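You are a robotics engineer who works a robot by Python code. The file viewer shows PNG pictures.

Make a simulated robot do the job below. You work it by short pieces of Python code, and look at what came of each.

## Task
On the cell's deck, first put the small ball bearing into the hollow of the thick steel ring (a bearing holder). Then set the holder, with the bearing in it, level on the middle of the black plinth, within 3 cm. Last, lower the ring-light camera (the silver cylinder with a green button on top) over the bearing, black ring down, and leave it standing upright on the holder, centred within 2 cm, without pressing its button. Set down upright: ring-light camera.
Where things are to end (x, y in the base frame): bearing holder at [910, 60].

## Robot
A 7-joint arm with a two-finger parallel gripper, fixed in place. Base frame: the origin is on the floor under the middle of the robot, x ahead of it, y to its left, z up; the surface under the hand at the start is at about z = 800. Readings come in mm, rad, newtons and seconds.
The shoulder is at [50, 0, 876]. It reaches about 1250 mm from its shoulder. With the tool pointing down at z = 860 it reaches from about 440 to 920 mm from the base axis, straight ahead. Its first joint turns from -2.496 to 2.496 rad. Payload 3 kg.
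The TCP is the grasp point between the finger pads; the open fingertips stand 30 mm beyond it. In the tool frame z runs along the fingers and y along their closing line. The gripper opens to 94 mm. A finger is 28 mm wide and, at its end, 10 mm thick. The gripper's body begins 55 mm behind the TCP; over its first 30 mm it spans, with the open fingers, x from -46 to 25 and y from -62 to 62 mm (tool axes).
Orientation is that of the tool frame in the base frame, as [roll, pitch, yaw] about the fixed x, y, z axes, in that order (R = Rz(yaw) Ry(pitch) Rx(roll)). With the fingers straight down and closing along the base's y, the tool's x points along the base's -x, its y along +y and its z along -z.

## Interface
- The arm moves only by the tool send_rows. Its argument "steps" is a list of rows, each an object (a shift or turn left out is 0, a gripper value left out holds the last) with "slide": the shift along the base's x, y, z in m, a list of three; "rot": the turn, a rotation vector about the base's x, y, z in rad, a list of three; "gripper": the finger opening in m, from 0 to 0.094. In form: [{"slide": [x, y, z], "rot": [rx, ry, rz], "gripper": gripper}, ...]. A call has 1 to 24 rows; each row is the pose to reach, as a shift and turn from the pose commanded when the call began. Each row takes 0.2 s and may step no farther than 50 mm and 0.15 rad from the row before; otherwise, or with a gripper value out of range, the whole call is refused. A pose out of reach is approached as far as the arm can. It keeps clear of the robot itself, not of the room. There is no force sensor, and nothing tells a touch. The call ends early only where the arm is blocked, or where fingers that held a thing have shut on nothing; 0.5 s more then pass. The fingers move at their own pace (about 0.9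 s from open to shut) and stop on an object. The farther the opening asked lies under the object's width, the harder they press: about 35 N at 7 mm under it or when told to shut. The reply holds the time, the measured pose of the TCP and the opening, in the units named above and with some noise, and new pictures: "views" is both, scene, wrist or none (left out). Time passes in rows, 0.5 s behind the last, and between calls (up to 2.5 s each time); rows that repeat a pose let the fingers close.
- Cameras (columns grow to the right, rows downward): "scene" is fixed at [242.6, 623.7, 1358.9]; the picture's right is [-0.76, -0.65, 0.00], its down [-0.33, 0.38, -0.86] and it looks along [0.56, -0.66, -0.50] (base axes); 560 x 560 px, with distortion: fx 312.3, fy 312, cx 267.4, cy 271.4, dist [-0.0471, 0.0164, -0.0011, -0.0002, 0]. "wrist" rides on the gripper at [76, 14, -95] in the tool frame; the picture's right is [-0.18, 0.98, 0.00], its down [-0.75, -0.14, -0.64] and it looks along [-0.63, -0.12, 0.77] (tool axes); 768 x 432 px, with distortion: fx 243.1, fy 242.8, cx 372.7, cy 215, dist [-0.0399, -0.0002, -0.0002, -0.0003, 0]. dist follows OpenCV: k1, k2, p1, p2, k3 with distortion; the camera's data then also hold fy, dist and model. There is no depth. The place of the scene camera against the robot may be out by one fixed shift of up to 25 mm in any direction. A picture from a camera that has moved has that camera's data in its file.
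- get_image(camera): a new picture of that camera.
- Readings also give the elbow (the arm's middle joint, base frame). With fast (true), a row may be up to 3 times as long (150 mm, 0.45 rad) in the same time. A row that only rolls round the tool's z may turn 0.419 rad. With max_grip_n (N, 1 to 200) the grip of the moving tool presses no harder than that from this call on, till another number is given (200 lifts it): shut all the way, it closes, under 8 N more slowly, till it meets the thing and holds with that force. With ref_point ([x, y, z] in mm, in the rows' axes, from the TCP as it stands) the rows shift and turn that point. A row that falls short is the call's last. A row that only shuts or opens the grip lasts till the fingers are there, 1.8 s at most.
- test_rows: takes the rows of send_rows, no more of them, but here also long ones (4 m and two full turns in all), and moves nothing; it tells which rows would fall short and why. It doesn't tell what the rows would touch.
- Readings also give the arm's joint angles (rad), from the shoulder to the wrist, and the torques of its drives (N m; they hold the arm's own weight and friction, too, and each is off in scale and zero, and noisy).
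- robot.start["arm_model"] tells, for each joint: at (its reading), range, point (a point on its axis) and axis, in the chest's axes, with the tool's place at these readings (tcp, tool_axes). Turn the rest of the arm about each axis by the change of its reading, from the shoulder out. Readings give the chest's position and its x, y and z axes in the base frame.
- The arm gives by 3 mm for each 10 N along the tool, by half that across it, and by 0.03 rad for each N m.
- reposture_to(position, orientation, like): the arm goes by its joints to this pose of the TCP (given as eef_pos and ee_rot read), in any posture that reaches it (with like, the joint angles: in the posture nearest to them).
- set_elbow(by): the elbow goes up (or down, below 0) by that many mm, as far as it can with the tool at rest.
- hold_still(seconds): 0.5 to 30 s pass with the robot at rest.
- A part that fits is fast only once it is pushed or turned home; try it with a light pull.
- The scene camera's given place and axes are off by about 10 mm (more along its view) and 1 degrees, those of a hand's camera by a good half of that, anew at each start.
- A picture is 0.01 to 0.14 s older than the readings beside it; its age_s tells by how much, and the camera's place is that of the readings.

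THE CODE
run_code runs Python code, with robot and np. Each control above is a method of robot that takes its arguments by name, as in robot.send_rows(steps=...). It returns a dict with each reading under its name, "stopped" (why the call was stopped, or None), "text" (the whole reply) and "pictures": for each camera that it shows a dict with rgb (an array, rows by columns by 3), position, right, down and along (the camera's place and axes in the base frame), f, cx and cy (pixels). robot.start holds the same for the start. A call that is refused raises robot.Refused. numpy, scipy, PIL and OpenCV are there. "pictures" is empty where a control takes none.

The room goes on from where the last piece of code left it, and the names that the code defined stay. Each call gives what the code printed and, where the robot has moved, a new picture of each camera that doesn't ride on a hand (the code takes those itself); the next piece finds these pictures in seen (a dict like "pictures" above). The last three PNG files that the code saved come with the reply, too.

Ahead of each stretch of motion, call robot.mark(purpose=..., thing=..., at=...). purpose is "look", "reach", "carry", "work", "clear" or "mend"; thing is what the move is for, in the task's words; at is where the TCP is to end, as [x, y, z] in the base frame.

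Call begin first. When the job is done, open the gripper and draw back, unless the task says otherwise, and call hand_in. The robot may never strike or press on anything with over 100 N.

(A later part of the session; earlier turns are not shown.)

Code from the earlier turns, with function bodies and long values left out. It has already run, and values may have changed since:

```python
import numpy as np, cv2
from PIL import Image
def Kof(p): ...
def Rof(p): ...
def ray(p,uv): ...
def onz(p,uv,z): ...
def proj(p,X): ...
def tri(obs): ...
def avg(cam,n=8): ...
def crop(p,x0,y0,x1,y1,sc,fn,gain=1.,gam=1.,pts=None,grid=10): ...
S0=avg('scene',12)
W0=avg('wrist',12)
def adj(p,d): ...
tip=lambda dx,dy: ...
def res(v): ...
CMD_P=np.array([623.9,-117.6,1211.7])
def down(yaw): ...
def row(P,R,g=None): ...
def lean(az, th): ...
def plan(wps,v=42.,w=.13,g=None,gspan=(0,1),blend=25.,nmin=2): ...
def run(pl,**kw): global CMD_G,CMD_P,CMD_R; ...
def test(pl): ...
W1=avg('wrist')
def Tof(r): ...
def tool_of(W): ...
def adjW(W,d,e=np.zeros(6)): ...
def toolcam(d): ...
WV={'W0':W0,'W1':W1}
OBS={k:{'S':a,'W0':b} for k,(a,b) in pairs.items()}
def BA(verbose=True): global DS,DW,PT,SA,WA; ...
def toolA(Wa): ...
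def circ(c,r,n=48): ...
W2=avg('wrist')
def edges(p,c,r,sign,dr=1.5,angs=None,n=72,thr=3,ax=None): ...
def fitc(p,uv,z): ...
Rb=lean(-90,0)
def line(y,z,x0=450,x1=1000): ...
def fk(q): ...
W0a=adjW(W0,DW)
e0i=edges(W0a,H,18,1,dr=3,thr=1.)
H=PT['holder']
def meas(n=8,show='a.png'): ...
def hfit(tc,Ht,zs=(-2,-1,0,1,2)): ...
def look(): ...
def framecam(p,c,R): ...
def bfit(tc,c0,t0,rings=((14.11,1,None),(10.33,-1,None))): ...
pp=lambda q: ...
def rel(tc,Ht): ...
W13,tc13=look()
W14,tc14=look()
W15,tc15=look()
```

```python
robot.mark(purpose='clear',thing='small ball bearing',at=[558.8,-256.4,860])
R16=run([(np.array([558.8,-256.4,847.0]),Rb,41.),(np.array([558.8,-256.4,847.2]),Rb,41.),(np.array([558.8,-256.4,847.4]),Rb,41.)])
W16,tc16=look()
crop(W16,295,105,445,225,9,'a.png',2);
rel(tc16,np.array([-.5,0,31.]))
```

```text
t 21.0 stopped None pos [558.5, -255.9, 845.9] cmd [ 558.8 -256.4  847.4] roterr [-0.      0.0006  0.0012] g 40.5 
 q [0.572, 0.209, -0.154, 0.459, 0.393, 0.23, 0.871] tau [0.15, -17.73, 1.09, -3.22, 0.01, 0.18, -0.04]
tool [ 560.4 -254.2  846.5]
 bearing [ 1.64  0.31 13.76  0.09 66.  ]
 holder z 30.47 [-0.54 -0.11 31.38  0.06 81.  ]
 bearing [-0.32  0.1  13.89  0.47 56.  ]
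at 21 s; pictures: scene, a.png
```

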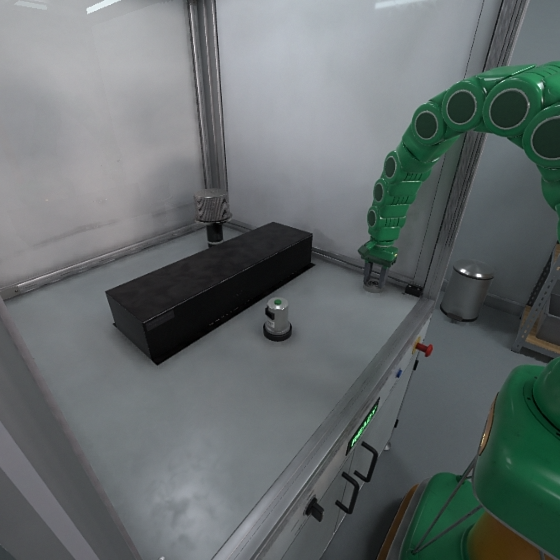

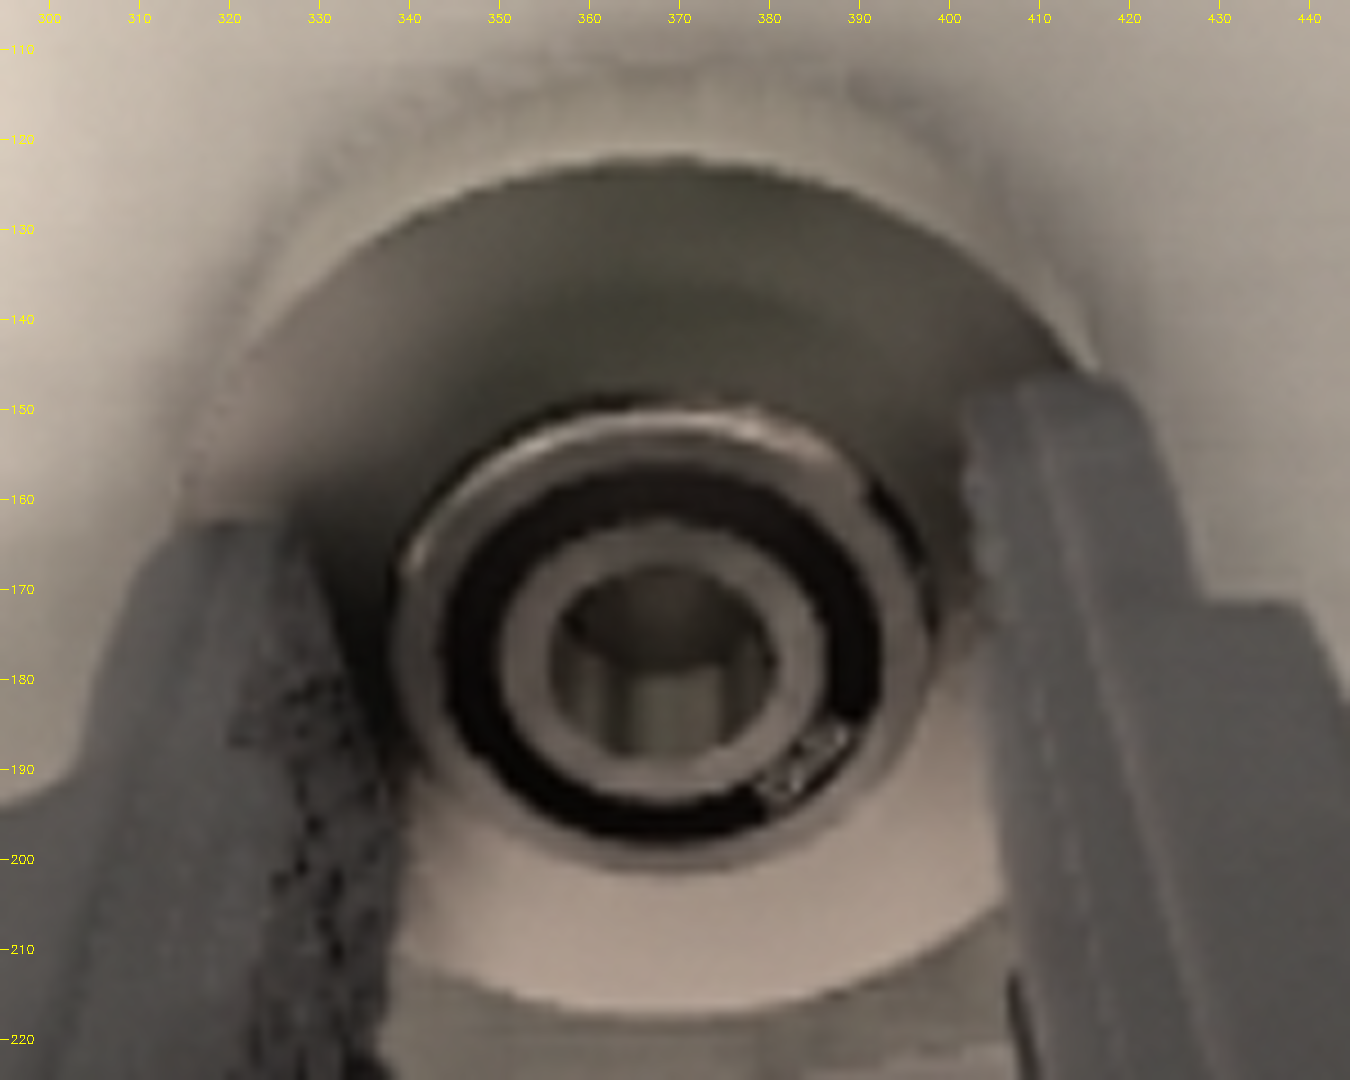

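```python
v16,q16=bfit(tc16,[0.2,0,26.4],0)
print('bearing stands proud by',30.47-(v16[2]+1.05))
f=fitc(W0a,e0i,815); c=np.array([f[0],f[1],815])
a=crop(W0,262,22,300,60,18,None,2,pts=proj(W0a,np.r_[circ(c,17.7),circ(c-[0,0,8],17.7)]))
b=crop(S0,355,265,393,303,18,None,2,pts=proj(SA,np.r_[circ(H,17.7),circ(H-[0,0,8],17.7)]))
Image.fromarray(np.hstack([a,b])).save('a.png')
Rh=lean(-90,12)
pl=[(np.array(p),lean(-90,t),80.) for p,t in [([558.8,-255.8,852],1.5),([558.8,-254.3,855],5),([558.7,-253,854.5],9),([558.7,-252.2,851],12),([558.7,-252.2,845],12),([558.7,-252.2,840],12),([558.7,-252.2,837.3],12)]]
test(pl)
```

```text
c [-0.28 -0.13 27.42] tilt [0.2 0.6] res 0.09 144
bearing stands proud by 1.995272005625253
7 every row is in reach
at 21 s; pictures: scene, a.png
```

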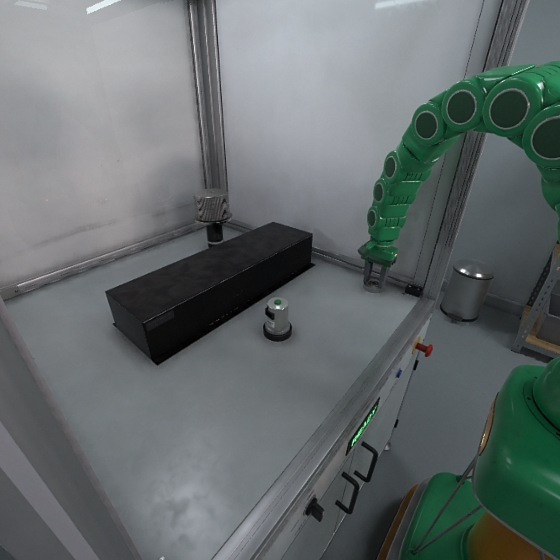

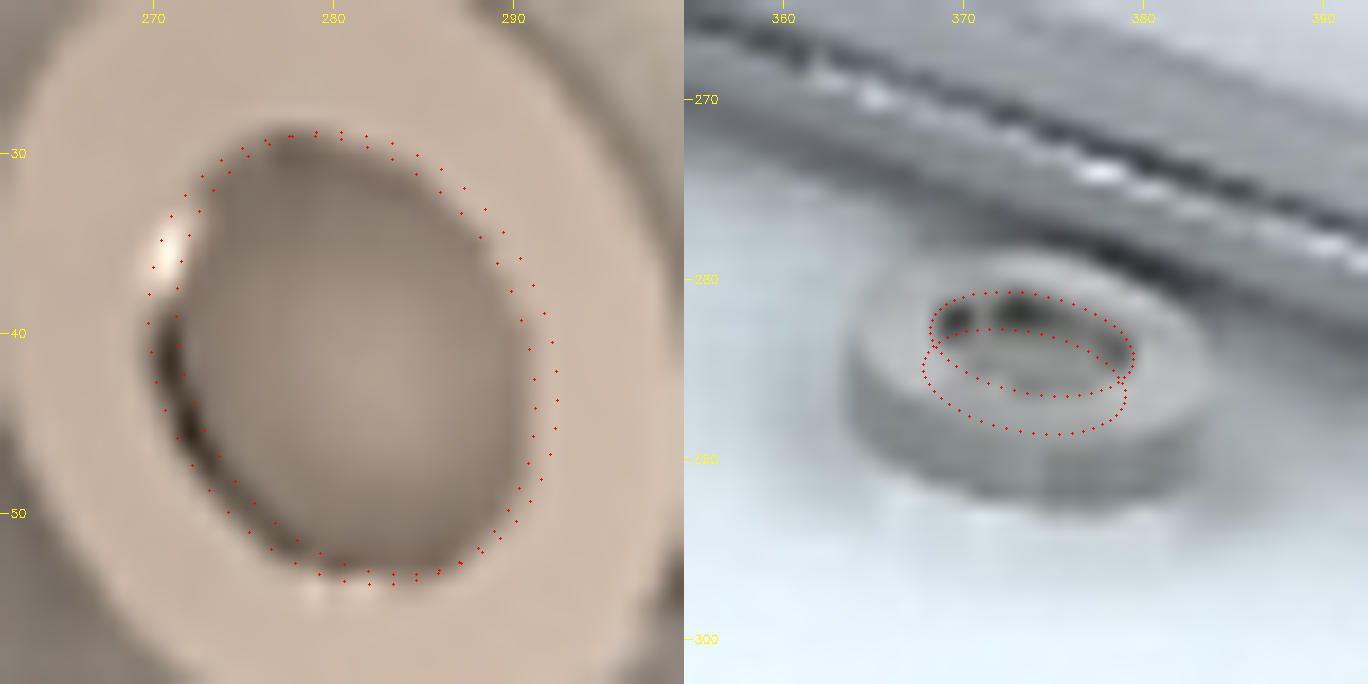

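```python
robot.mark(purpose='reach',thing='bearing holder',at=[558.7,-252.2,837.3])
R17=run(pl)
def levelcam(W):
    # camera in a level frame at the TCP
    p,R=tool_of(W); q=adjW(W,DW); q['position']=q['position']-p; return q
W17=avg('wrist'); q=levelcam(W17); print(tool_of(W17)[0])
e=edges(q,[0,-4.8,-18],14.2,1,dr=2.2,thr=1.5); print([fitc(q,e,z) for z in(-17,-19,-21)])
crop(W17,260,100,490,240,6,'a.png',2,pts=e);
```

```text
t 22.9 stopped None pos [559.5, -252.0, 836.0] cmd [ 558.7 -252.2  837.3] roterr [ 0.0014 -0.0025  0.0027] g 79.7 
 q [0.522, 0.202, -0.26, 0.482, 0.438, 0.178, 0.995] tau [0.49, -21.79, 1.89, -3.75, -0.13, -0.18, 0.02]
[ 559.90224464 -250.59621299  834.43386974]
[array([-0.25, -4.76, 14.13,  0.09, 70.  ]), array([-0.58, -6.78, 14.44,  0.09, 70.  ]), array([-0.92, -8.8 , 14.74,  0.09, 70.  ])]
at 23 s; pictures: scene, a.png
```

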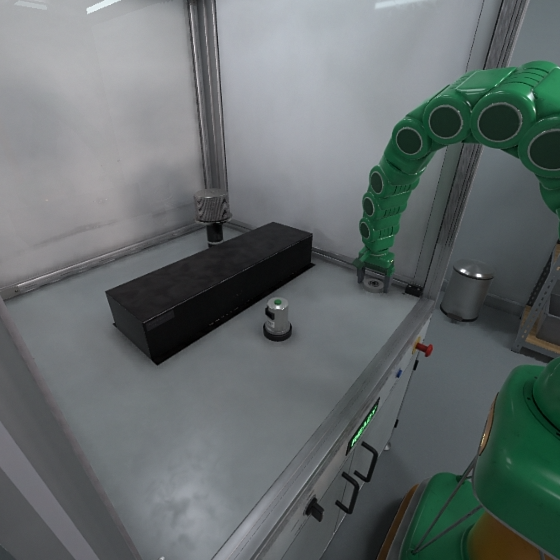

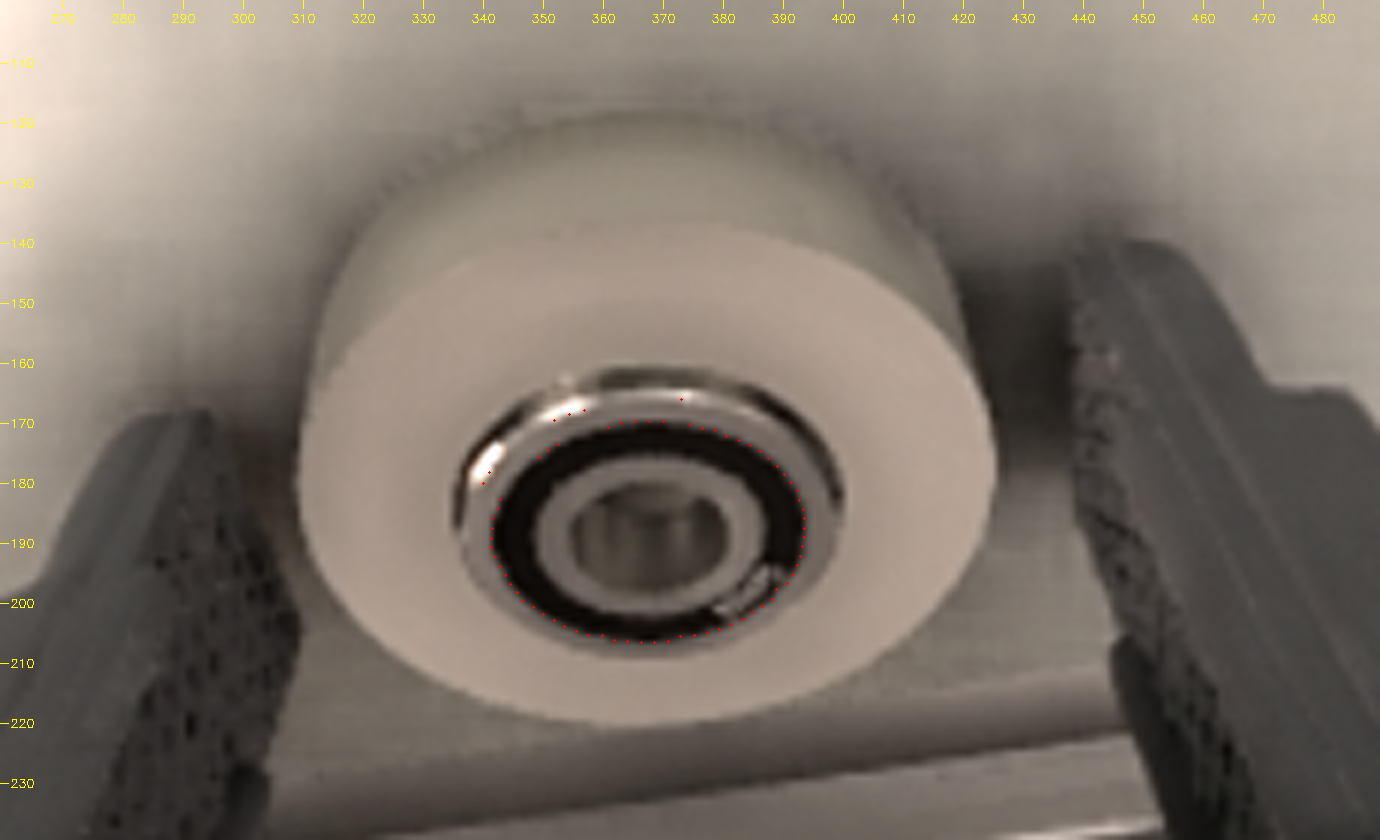

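```python
R18=run([(CMD_P.copy(),Rh,0.)],max_grip_n=40)
W18=avg('wrist',4); tc=toolcam(DW); tc['rgb']=W18['rgb']; v18,_=bfit(tc,[-1,0,17.5],12)
Rp=lean(0,12)
pl=plan([([558.7,-246,895],Rh),([610,-175,985],lean(-78,12)),([860,30,1000],lean(-6,12)),([903.5,61,992],Rp),([903.5,61,970],Rp)],v=38,w=.12,blend=16)
test(pl); print([p.round().tolist() for p,_,_ in pl])
if 58<R18['gripper_width']<67:
    robot.mark(purpose='carry',thing='bearing holder',at=[903.5,61,954])
    R19=run(pl)
    W19=avg('wrist'); S19=avg('scene'); tc['rgb']=W19['rgb']; v19,_=bfit(tc,[-1,0,17.5],12)
    crop(W19,0,0,768,432,2,'a.png',1.2,.6,grid=50)
    crop(S19,170,200,290,300,10,'b.png',1.3,.7)
```

```text
t 23.9 stopped None pos [559.2, -251.6, 835.7] cmd [ 558.7 -252.2  837.3] roterr [ 0.0014 -0.0025  0.0027] g 62.9 
 q [0.522, 0.201, -0.262, 0.482, 0.438, 0.18, 0.995] tau [0.88, -19.21, 2.56, -3.05, -0.19, -0.23, 0.05]
c [-1.36  0.28 18.66] tilt [ 0.7 11.8] res 0.13 144
20 every row is in reach
[[559.0, -251.0, 849.0], [559.0, -248.0, 873.0], [565.0, -237.0, 905.0], [580.0, -217.0, 932.0], [595.0, -196.0, 958.0], [611.0, -176.0, 980.0], [632.0, -157.0, 986.0], [655.0, -138.0, 988.0], [678.0, -119.0, 989.0], [701.0, -100.0, 990.0], [724.0, -81.0, 992.0], [747.0, -63.0, 993.0], [770.0, -44.0, 995.0], [793.0, -25.0, 996.0], [816.0, -6.0, 997.0], [839.0, 13.0, 999.0], [863.0, 32.0, 999.0], [891.0, 52.0, 993.0], [901.0, 60.0, 980.0], [904.0, 61.0, 970.0]]
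t 28.4 stopped None pos [905.8, 61.2, 969.6] cmd [903.5  61.  970. ] roterr [-0.0025 -0.0026 -0.0051] g 62.9 
 q [0.206, 0.379, -0.19, 0.091, 0.122, 0.469, 0.154] tau [0.96, -30.4, 2.19, -12.61, 0.06, -0.58, 0.06]
c [-1.19  0.25 18.48] tilt [ 0.6 11.9] res 0.12 144
at 28 s; pictures: scene, a.png, b.png
```

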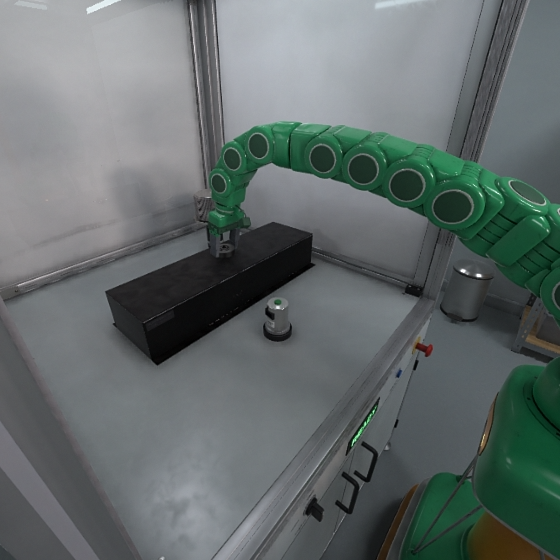

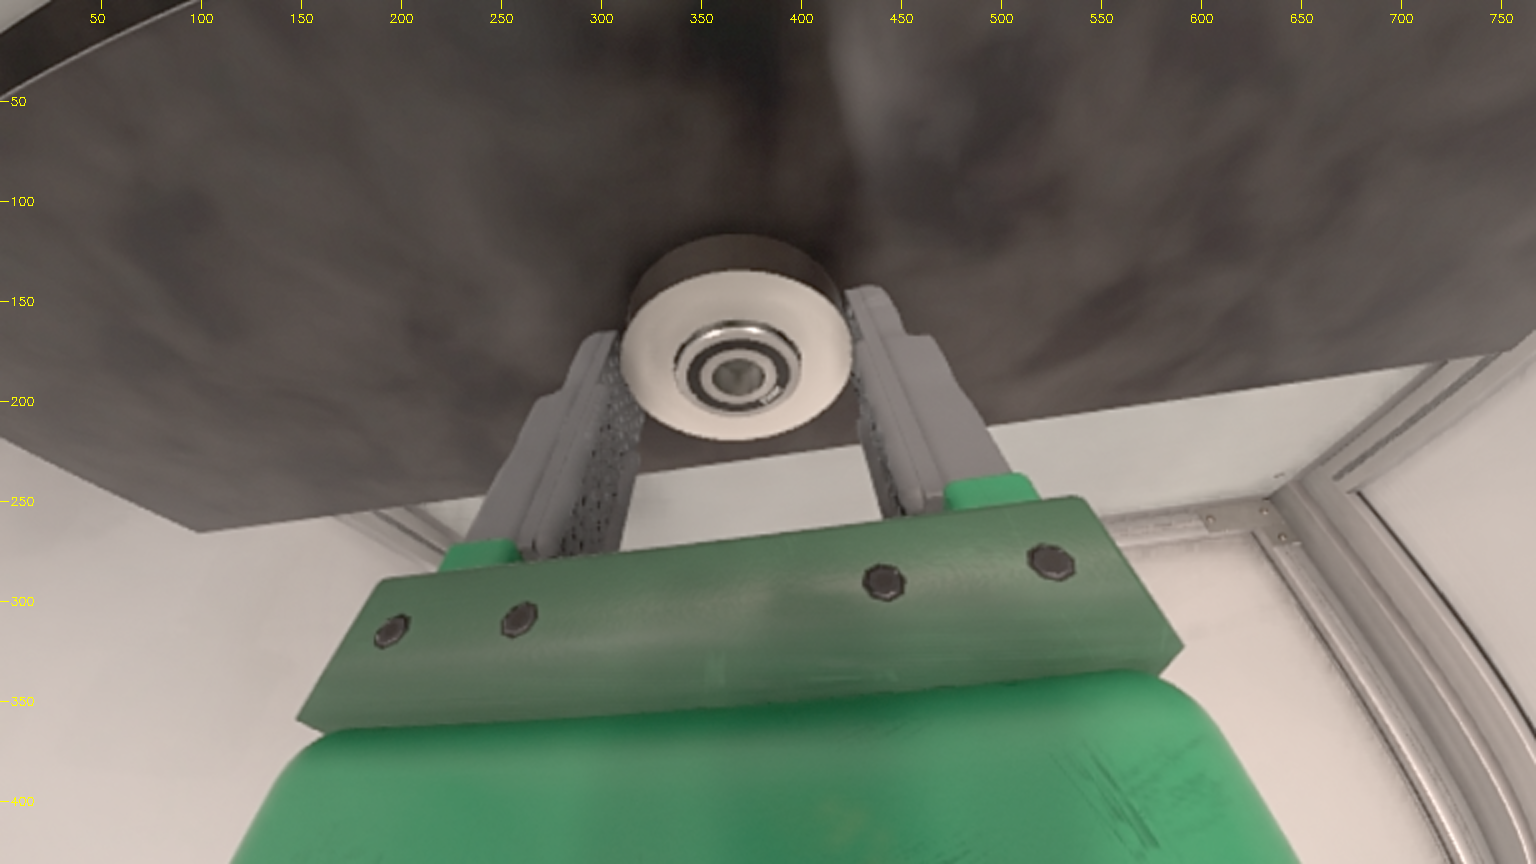

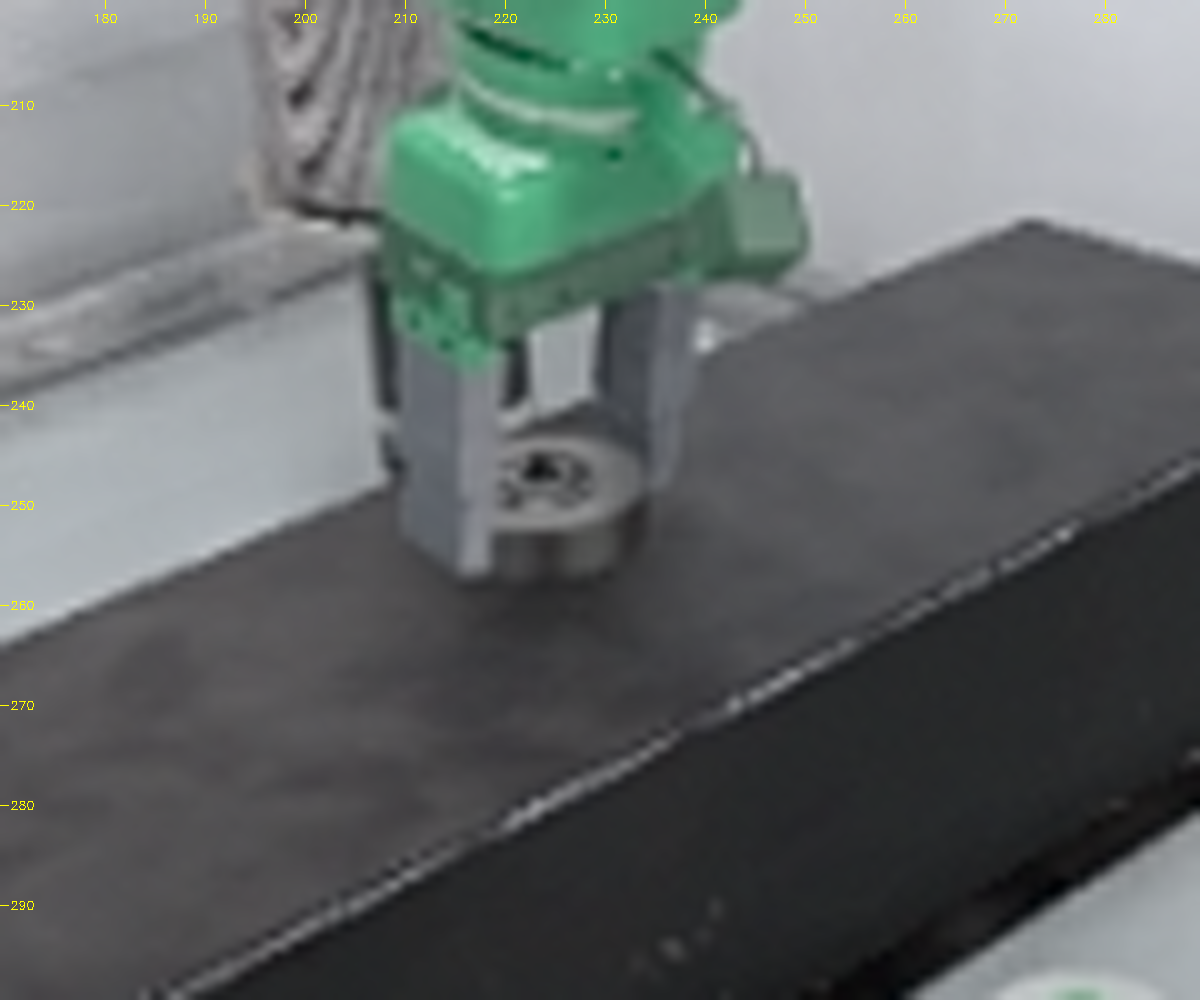

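```python
Wa=adjW(W19,DW); print(tool_of(W19)[0],tool_of(W18)[0])
for z in (912,915,918,921): print(z,onz(Wa,[(99,266),(756,174),(0,48),(95,1)],z)[:,:2].round(1).tolist())
WV['W19']=W19; OBS['pl_farR_top']['W19']=(98.8,266); OBS['pl_farL_top']['W19']=(756,174)
BA()
q=levelcam(W19)
e=edges(q,[5,0,-20],31.4,-1,dr=2.5); f=[fitc(q,e,z) for z in(-19,-20,-21)]; print(f)
crop(W19,290,100,450,230,8,'a.png',1.3,.6,pts=proj(q,np.r_[circ([*f[1][:2],-20],f[1][2]),circ([*f[1][:2],-36],f[1][2])]));
```

```text
[906.32423444  62.53378484 970.21188957] [ 560.89261777 -250.96031984  836.15230193]
912 [[1007.5, -284.5], [1008.0, 405.8], [812.6, -101.1], [813.3, -35.3]]
915 [[1003.3, -276.3], [1003.7, 398.5], [812.7, -97.1], [813.4, -32.7]]
918 [[999.0, -268.2], [999.4, 391.1], [812.9, -93.1], [813.5, -30.2]]
921 [[994.7, -260.0], [995.1, 383.7], [813.0, -89.0], [813.6, -27.6]]
pl_farL_top W0 [-0.5  0.9]
FW [-0.3  0.2]
FW [-0.1  0. ]
FW [-0.3 -0.2]
FW [-0.9  0.5]
FW [ 0.8 -0.3]
FW [0.6 0.4]
FW [-1.2  0.1]
FW [ 0.6 -0.6]
FW [0.6 0.7]
cost 17.563169304690696 fw -0.042405247539887427
DS [ 10.7395 -11.6703  -8.8387  -0.0023  -0.0071   0.0097]
DW [-4.2206  1.6289  2.4868 -0.0048 -0.0025 -0.0032] [0.4803 0.4101 0.496  0.002  0.0022 0.002 ]
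button [656.9 114.8 898. ] [0.7 0.5 1. ]
holder [ 557.9 -256.4  815.3] [0.6 1.2 2.2]
pl_nearR_top [ 812.6 -264.7  917.1] [1.2 1.9 1.2]
pl_nearL_top [812.9 390.4 917.3] [1.2 1.5 1.2]
pl_farL_top [997.5 391.  918.1] [1.1 1.6 1.1]
pl_farR_top [ 997.2 -265.4  917.8] [1.1 1.9 1.1]
fl_nearL [791.6 391.9 799.5] [1.7 1.7 1.9]
fl_nearR [ 788.8 -266.5  799.4] [1.8 1.4 2. ]
bearing [548.   59.4 811. ] [0.4 0.9 1.8]
screw [ 471.  -287.4  800. ] [1.  1.4 2. ]
[array([ 3.26,  0.36, 31.15,  0.1 , 72.  ]), array([ 4.24,  0.19, 31.49,  0.1 , 72.  ]), array([ 5.23,  0.03, 31.82,  0.1 , 72.  ])]
at 28 s; pictures: a.png
```

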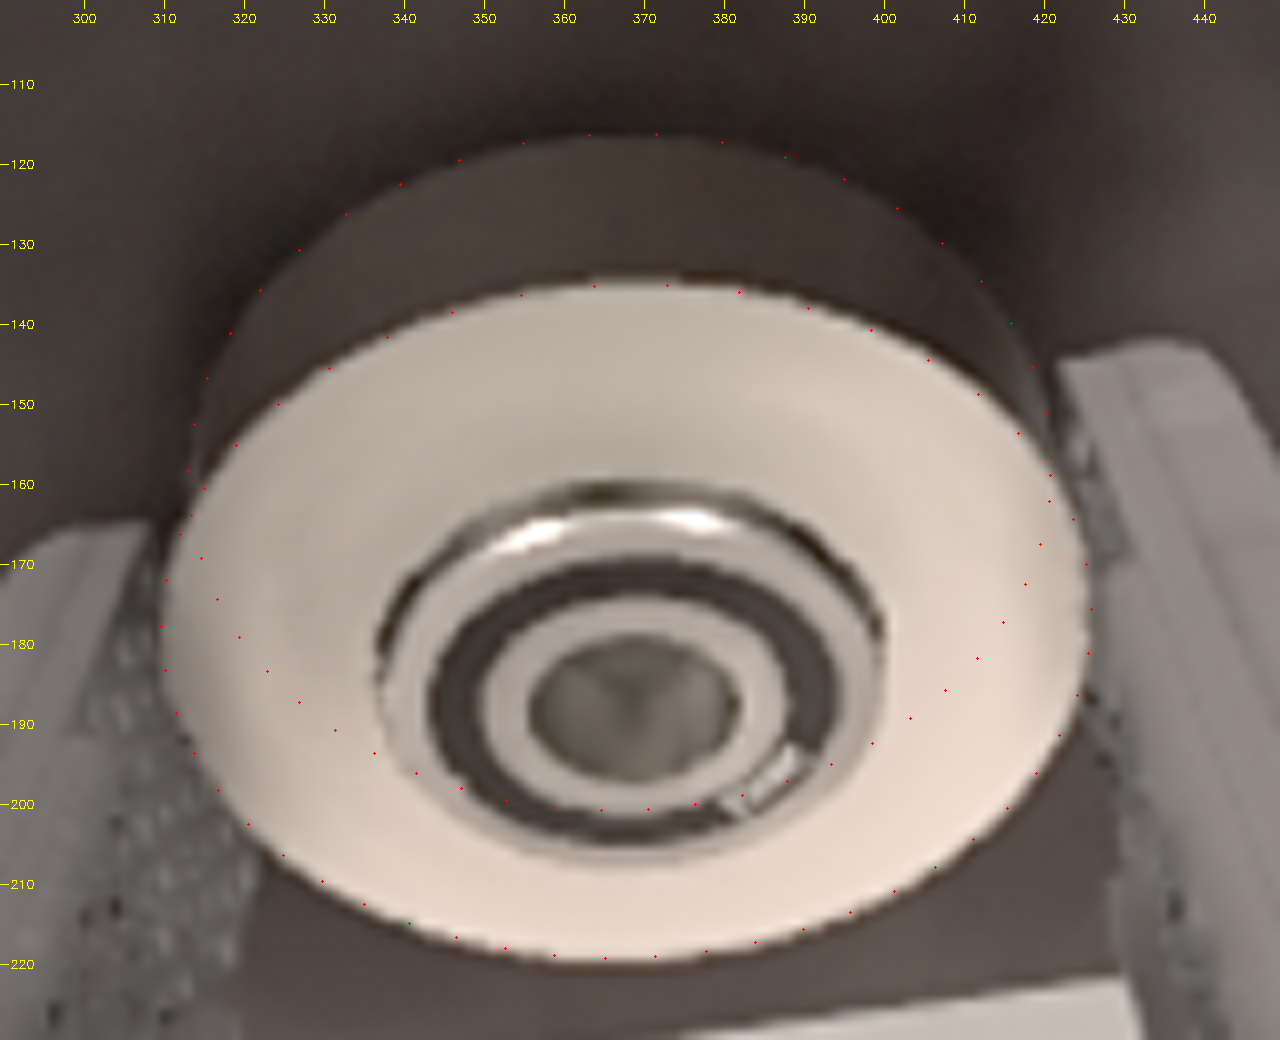

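```python
robot.mark(purpose='carry',thing='bearing holder',at=[902.5,60,952])
R20=run([(np.array(p),Rp,None) for p in [[903,60.5,965],[902.5,60,959],[902.5,60,955.5],[902.5,60,953.3],[902.5,60,952]]])
W20=avg('wrist');S20=avg('scene'); print(tool_of(W20)[0])
tc=toolcam(DW); tc['rgb']=W20['rgb']; bfit(tc,[-1,0,18.5],12)
crop(W20,260,80,490,240,6,'a.png',1.3,.6); crop(S20,190,220,260,280,14,'b.png',1.3,.7);
```

```text
t 29.5 stopped None pos [902.0, 60.9, 956.5] cmd [902.5  60.  952. ] roterr [-0.0006 -0.0006 -0.0047] g 62.9 
 q [0.208, 0.375, -0.192, 0.106, 0.131, 0.452, 0.147] tau [-1.84, -5.55, 0.09, 10.86, 0.28, -0.38, -0.01]
[903.18874295  60.92915421 956.36943591]
c [-0.86  0.32 18.11] tilt [ 0.5 11.9] res 0.09 144
at 30 s; pictures: scene, a.png, b.png
```

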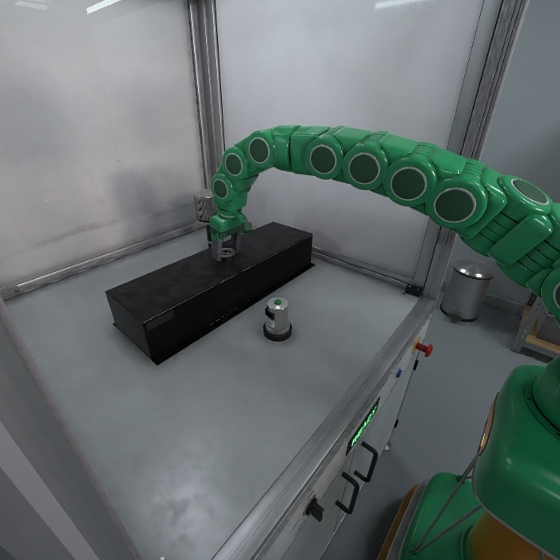

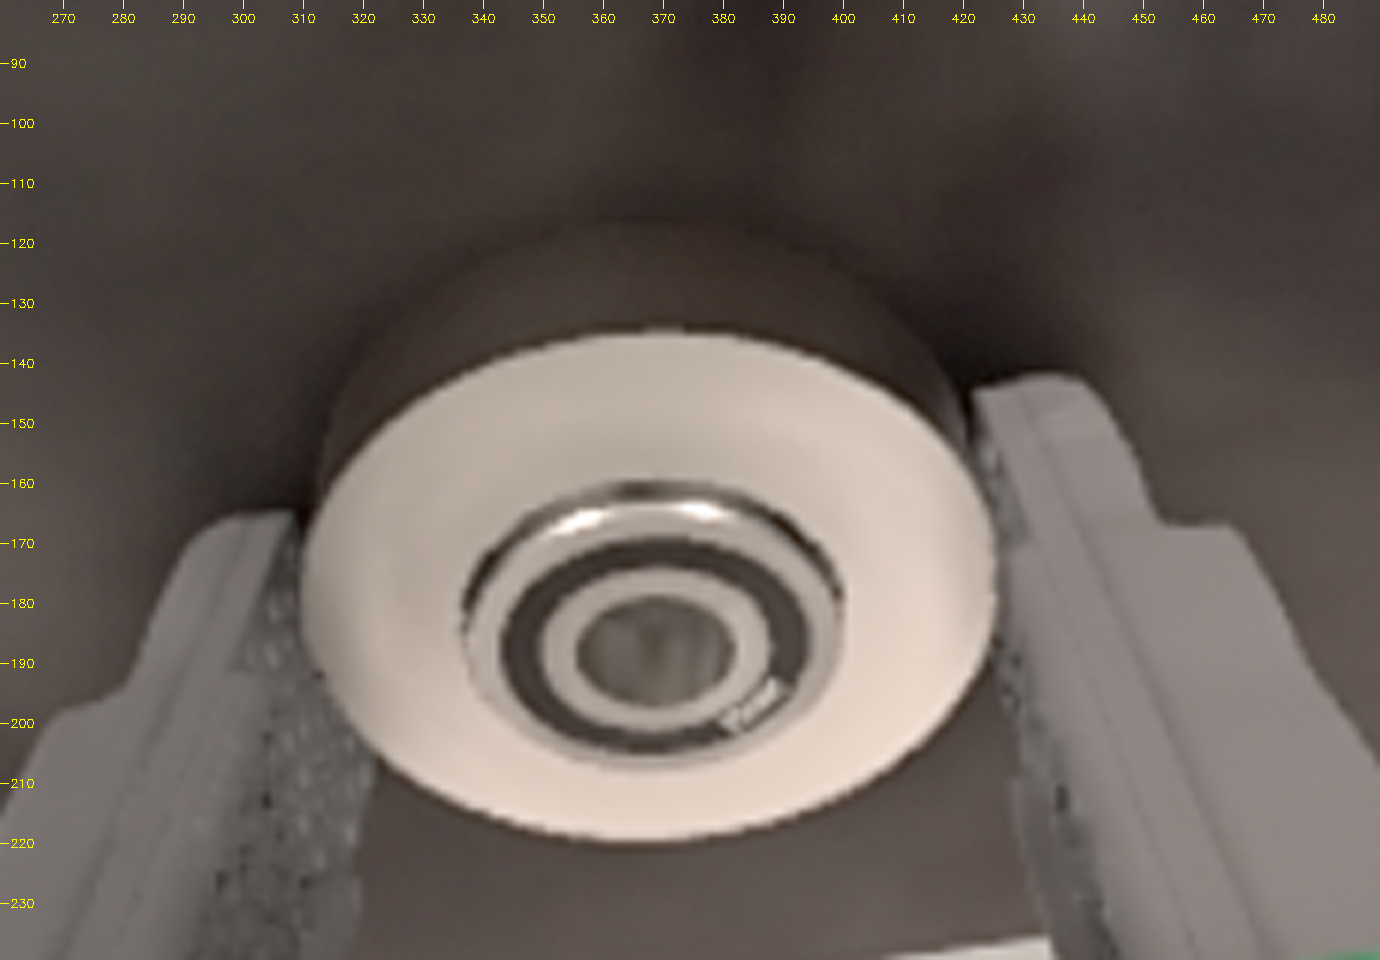

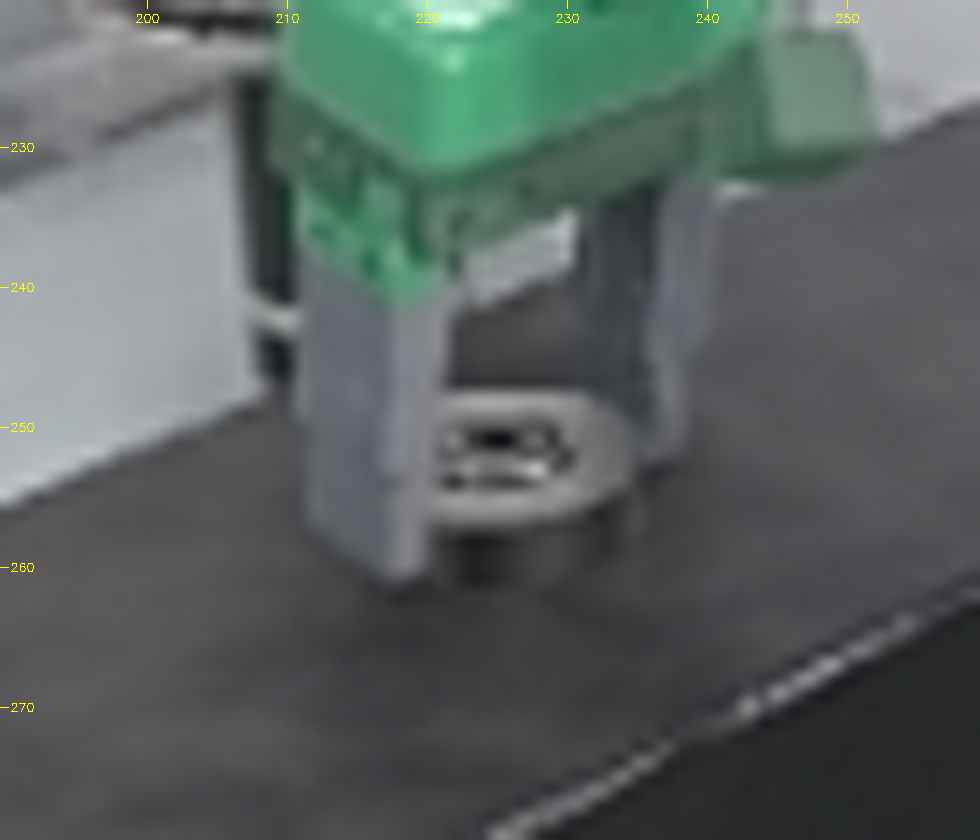

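```python
C=PT['button'].copy()
def cpts(c,z0=800): return np.r_[circ([c[0],c[1],z0+93.5],25.5),circ([c[0],c[1],z0],37),circ([c[0],c[1],z0+18],37),circ([c[0],c[1],z0+25],32)]
a=crop(W1,440,0,700,110,5,None,1.4,pts=proj(WA['W1'],cpts(C)),grid=20); b=crop(W2,470,0,768,170,5,None,1.4,pts=proj(WA['W2'],cpts(C)),grid=20)
Image.fromarray(np.vstack([a,b[:,:1300]])).save('a.png')
crop(S0,250,290,305,345,16,'b.png',1.5,pts=proj(SA,cpts(C)))
AZ,TH=-85,14; Rc=lean(AZ,TH); zc=Rc.apply([0,0,1])
G=np.array([C[0]-1.2,C[1]-1.2,870.]); G[:2]-=zc[:2]*3
pre=G-zc*78; print(G,pre)
zp=Rp.apply([0,0,1]); P0=np.array([902.5,60,955.5])
pl=plan([(P0-zp*55,Rp),([780,100,1015],lean(-35,13)),(G-zc*115,Rc),(pre,Rc)],v=40,w=.125,blend=14)
test(pl); print([p.round().tolist() for p,_,_ in pl])
```

```text
[655.65648225 114.27862591 870.        ] [654.01186142 133.07672807 945.68306665]
17 every row is in reach
[[900.0, 60.0, 964.0], [895.0, 60.0, 989.0], [881.0, 64.0, 1009.0], [859.0, 71.0, 1011.0], [838.0, 79.0, 1012.0], [816.0, 87.0, 1013.0], [795.0, 95.0, 1014.0], [775.0, 102.0, 1013.0], [757.0, 108.0, 1009.0], [740.0, 113.0, 1004.0], [723.0, 119.0, 1000.0], [705.0, 125.0, 995.0], [688.0, 130.0, 991.0], [671.0, 136.0, 986.0], [656.0, 140.0, 977.0], [654.0, 136.0, 958.0], [654.0, 133.0, 946.0]]
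at 30 s; pictures: scene, a.png, b.png
```

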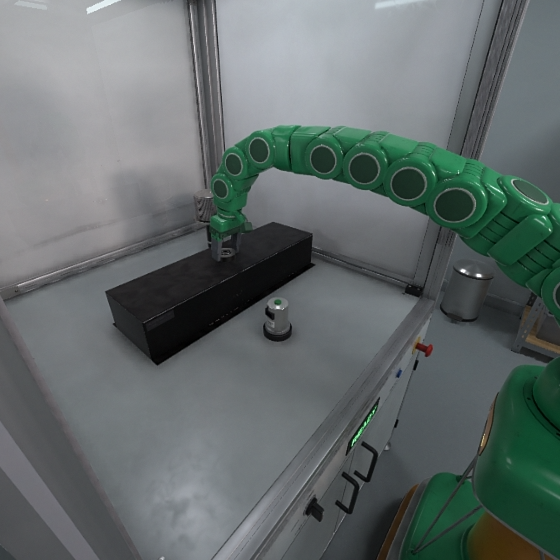

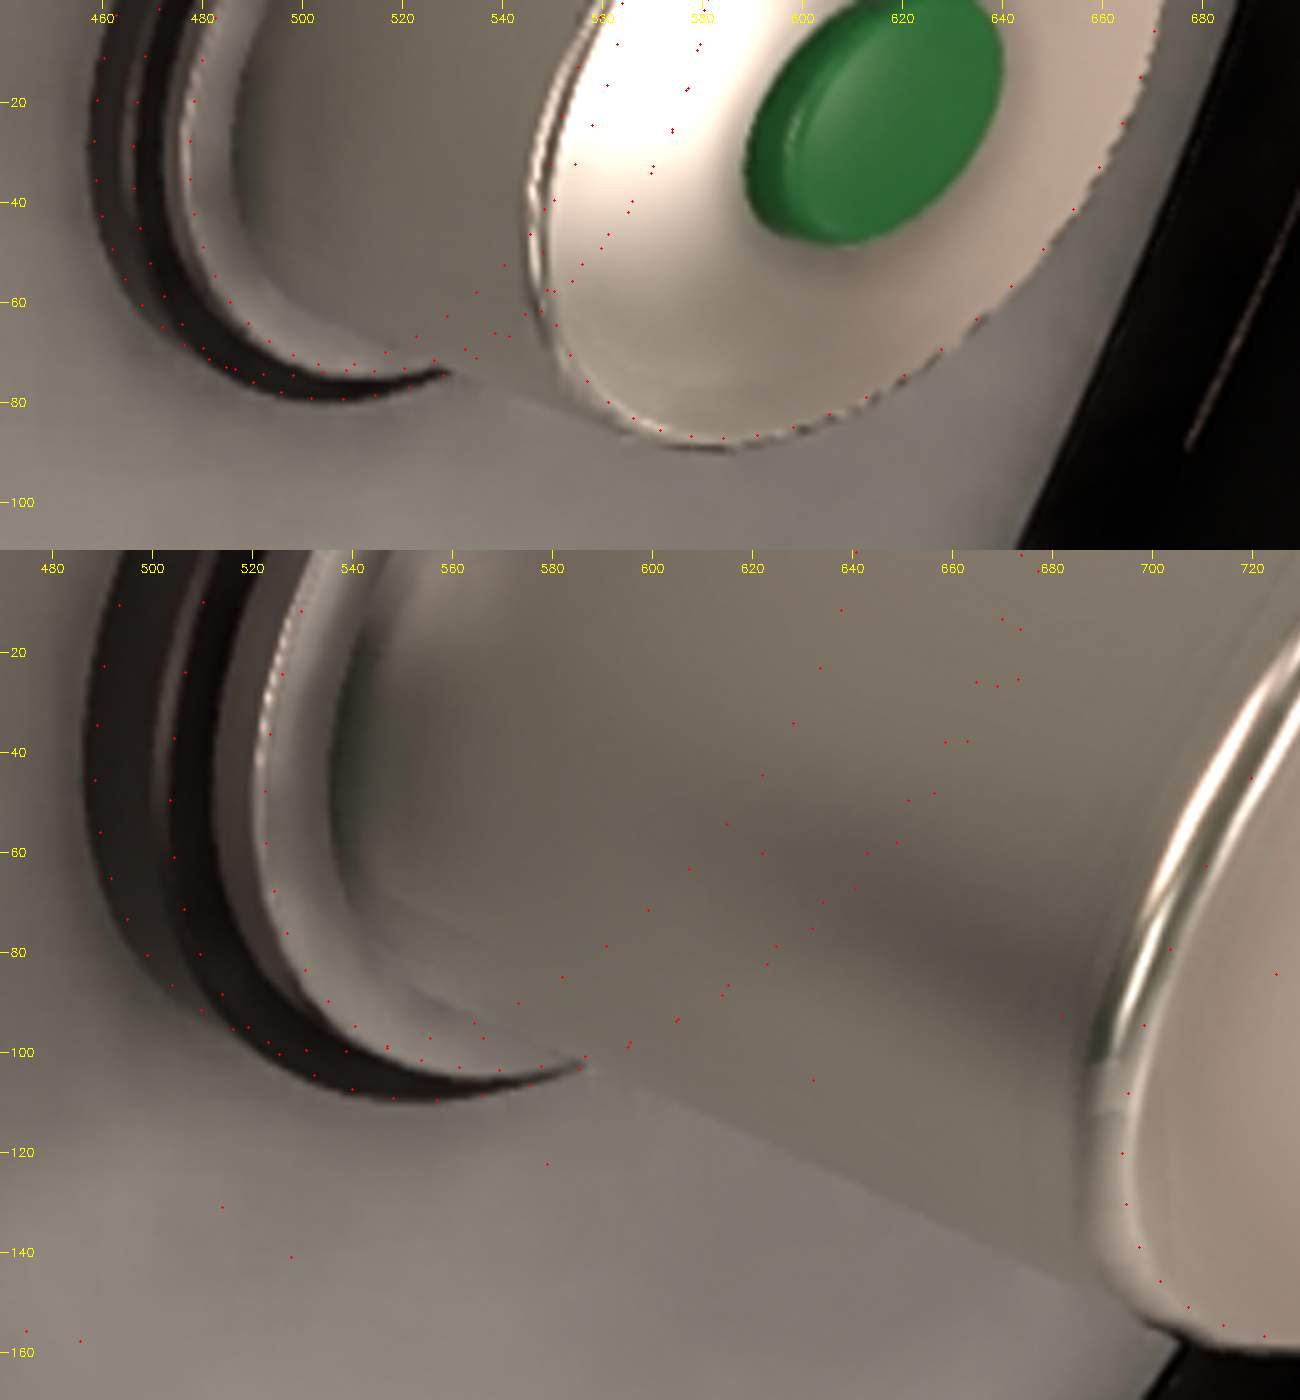

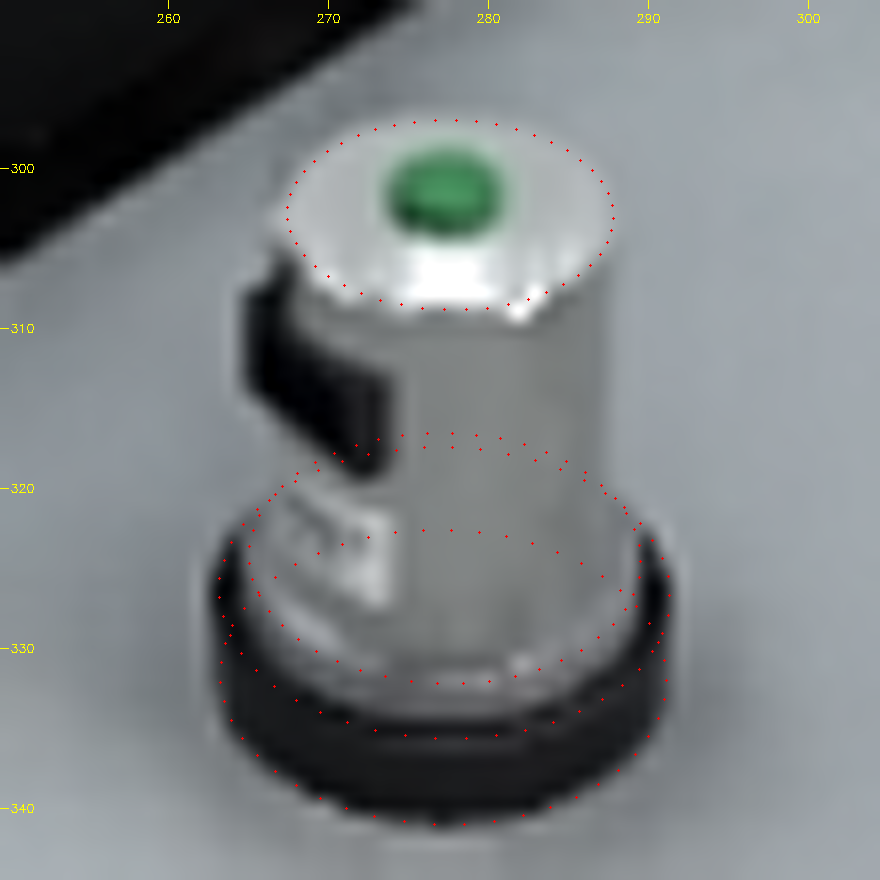

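```python
robot.mark(purpose='clear',thing='bearing holder',at=(P0-zp*45).tolist())
R21=run([(P0,Rp,None),(P0+[0,0,.5],Rp,80.),(P0+[0,0,1],Rp,80.),(P0-zp*12,Rp,80.),(P0-zp*32,Rp,80.),(P0-zp*45,Rp,80.)])
W21=avg('wrist'); Wa=adjW(W21,DW)
e=edges(Wa,[908,61,936],31.4,-1,dr=3); print([fitc(Wa,e,z) for z in(935,936,937)])
crop(W21,270,60,480,200,6,'a.png',1.3,.6,pts=e)
f=fitc(Wa,e,936)
if np.hypot(f[0]-908,f[1]-61)<4 and f[3]<.3:
    pl=plan([([860,72,1012],lean(-8,12)),([780,100,1015],lean(-35,13)),(G-zc*115,Rc),(pre,Rc)],v=40,w=.125,blend=14)
    test(pl)
    robot.mark(purpose='reach',thing='ring-light camera',at=G.tolist())
    R22=run(pl)
    W22=avg('wrist'); Wa=adjW(W22,DW); print(tool_of(W22)[0])
    crop(W22,250,40,500,240,5,'b.png',1.5,.8,pts=proj(Wa,cpts(C)))
```

```text
t 31.4 stopped None pos [894.4, 60.3, 996.9] cmd [893.1  60.  999.5] roterr [-0.0006 -0.0026 -0.0047] g 79.9 
 q [0.201, 0.358, -0.183, 0.103, 0.143, 0.473, 0.14] tau [0.54, -26.84, 2.03, -6.89, -0.03, -0.47, 0.01]
[array([910.18,  62.11,  31.95,   0.08,  72.  ]), array([909.43,  62.21,  31.71,   0.08,  72.  ]), array([908.68,  62.32,  31.48,   0.08,  72.  ])]
15 every row is in reach
t 34.7 stopped None pos [653.7, 134.5, 944.3] cmd [654.  133.1 945.7] roterr [-0.0012 -0.0056  0.0033] g 79.9 
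 q [0.038, 0.192, -0.358, 0.349, 0.382, 0.379, 1.682] tau [-0.35, -20.08, 4.65, -6.08, -0.26, 0.0, -0.05]
[655.6061454  134.81160384 946.38580512]
at 35 s; pictures: scene, a.png, b.png
```

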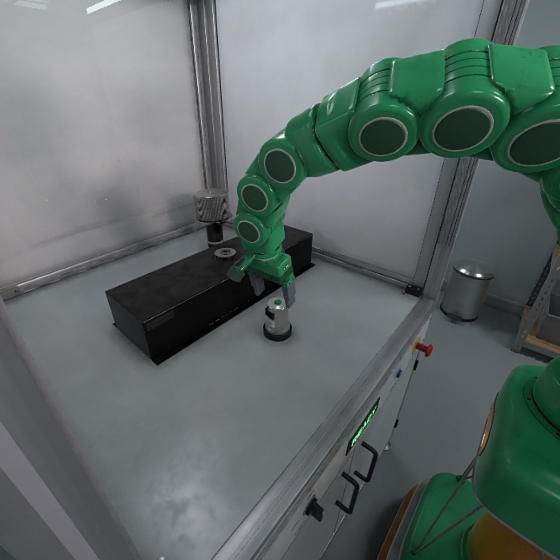

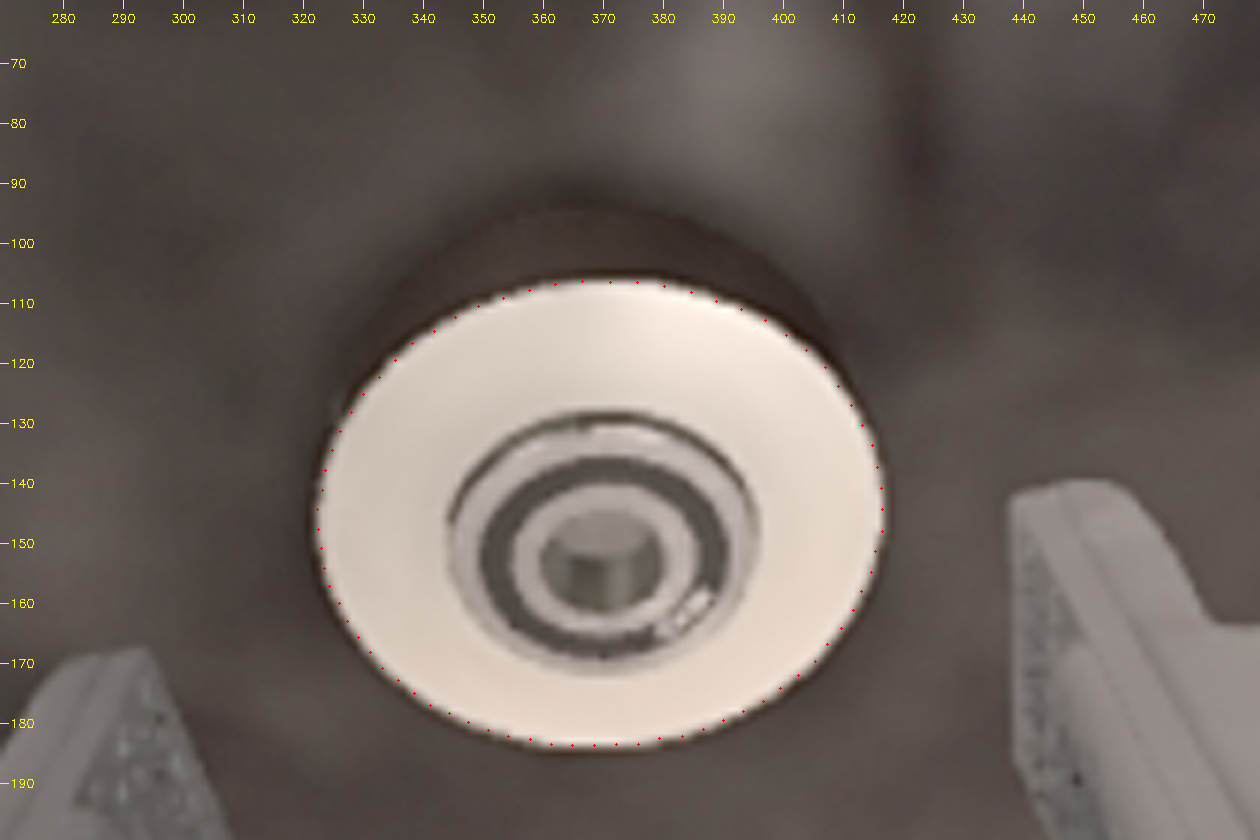

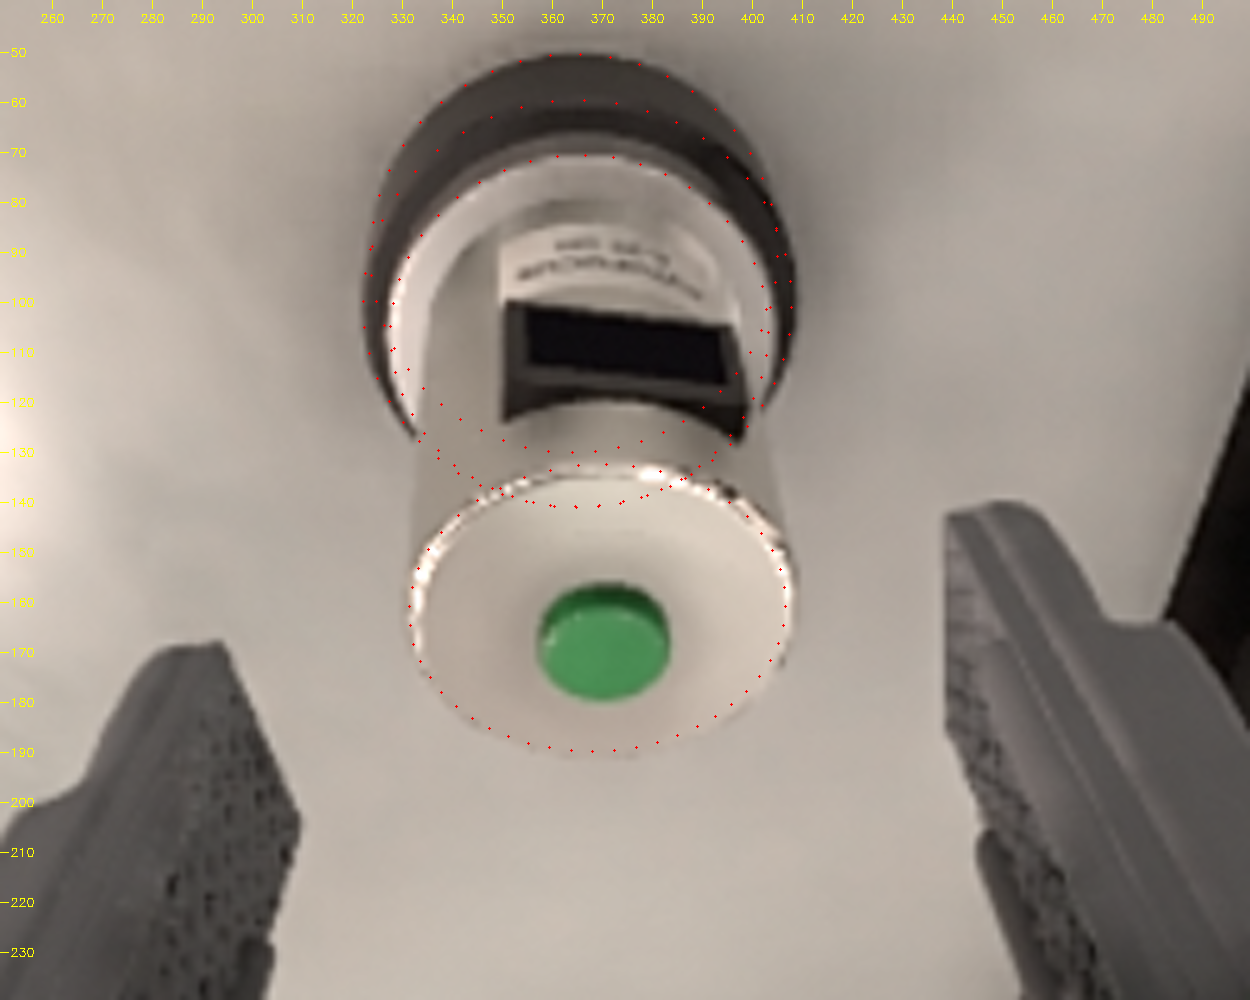

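```python
G=np.array([655.8,114.3,870.])
pl=plan([(G,Rc)],v=28)+[(G,Rc,0.)]
R23=run(pl,max_grip_n=32)
W23=avg('wrist'); S23=avg('scene'); Wa=adjW(W23,DW); print(tool_of(W23)[0])
crop(W23,240,50,510,300,4,'a.png',1.5,.8,pts=proj(Wa,cpts(C)),grid=20)
crop(S23,220,255,320,350,10,'b.png',1.5);
```

```text
t 37.0 stopped None pos [657.4, 116.5, 868.9] cmd [655.8 114.3 870. ] roterr [-0.0013 -0.0036  0.0028] g 56.2 
 q [0.042, 0.225, -0.363, 0.374, 0.386, 0.319, 1.679] tau [-0.18, -19.18, 4.29, -3.87, -0.13, 0.09, -0.02]
[659.24088953 117.32067947 868.81673311]
at 37 s; pictures: scene, a.png, b.png
```

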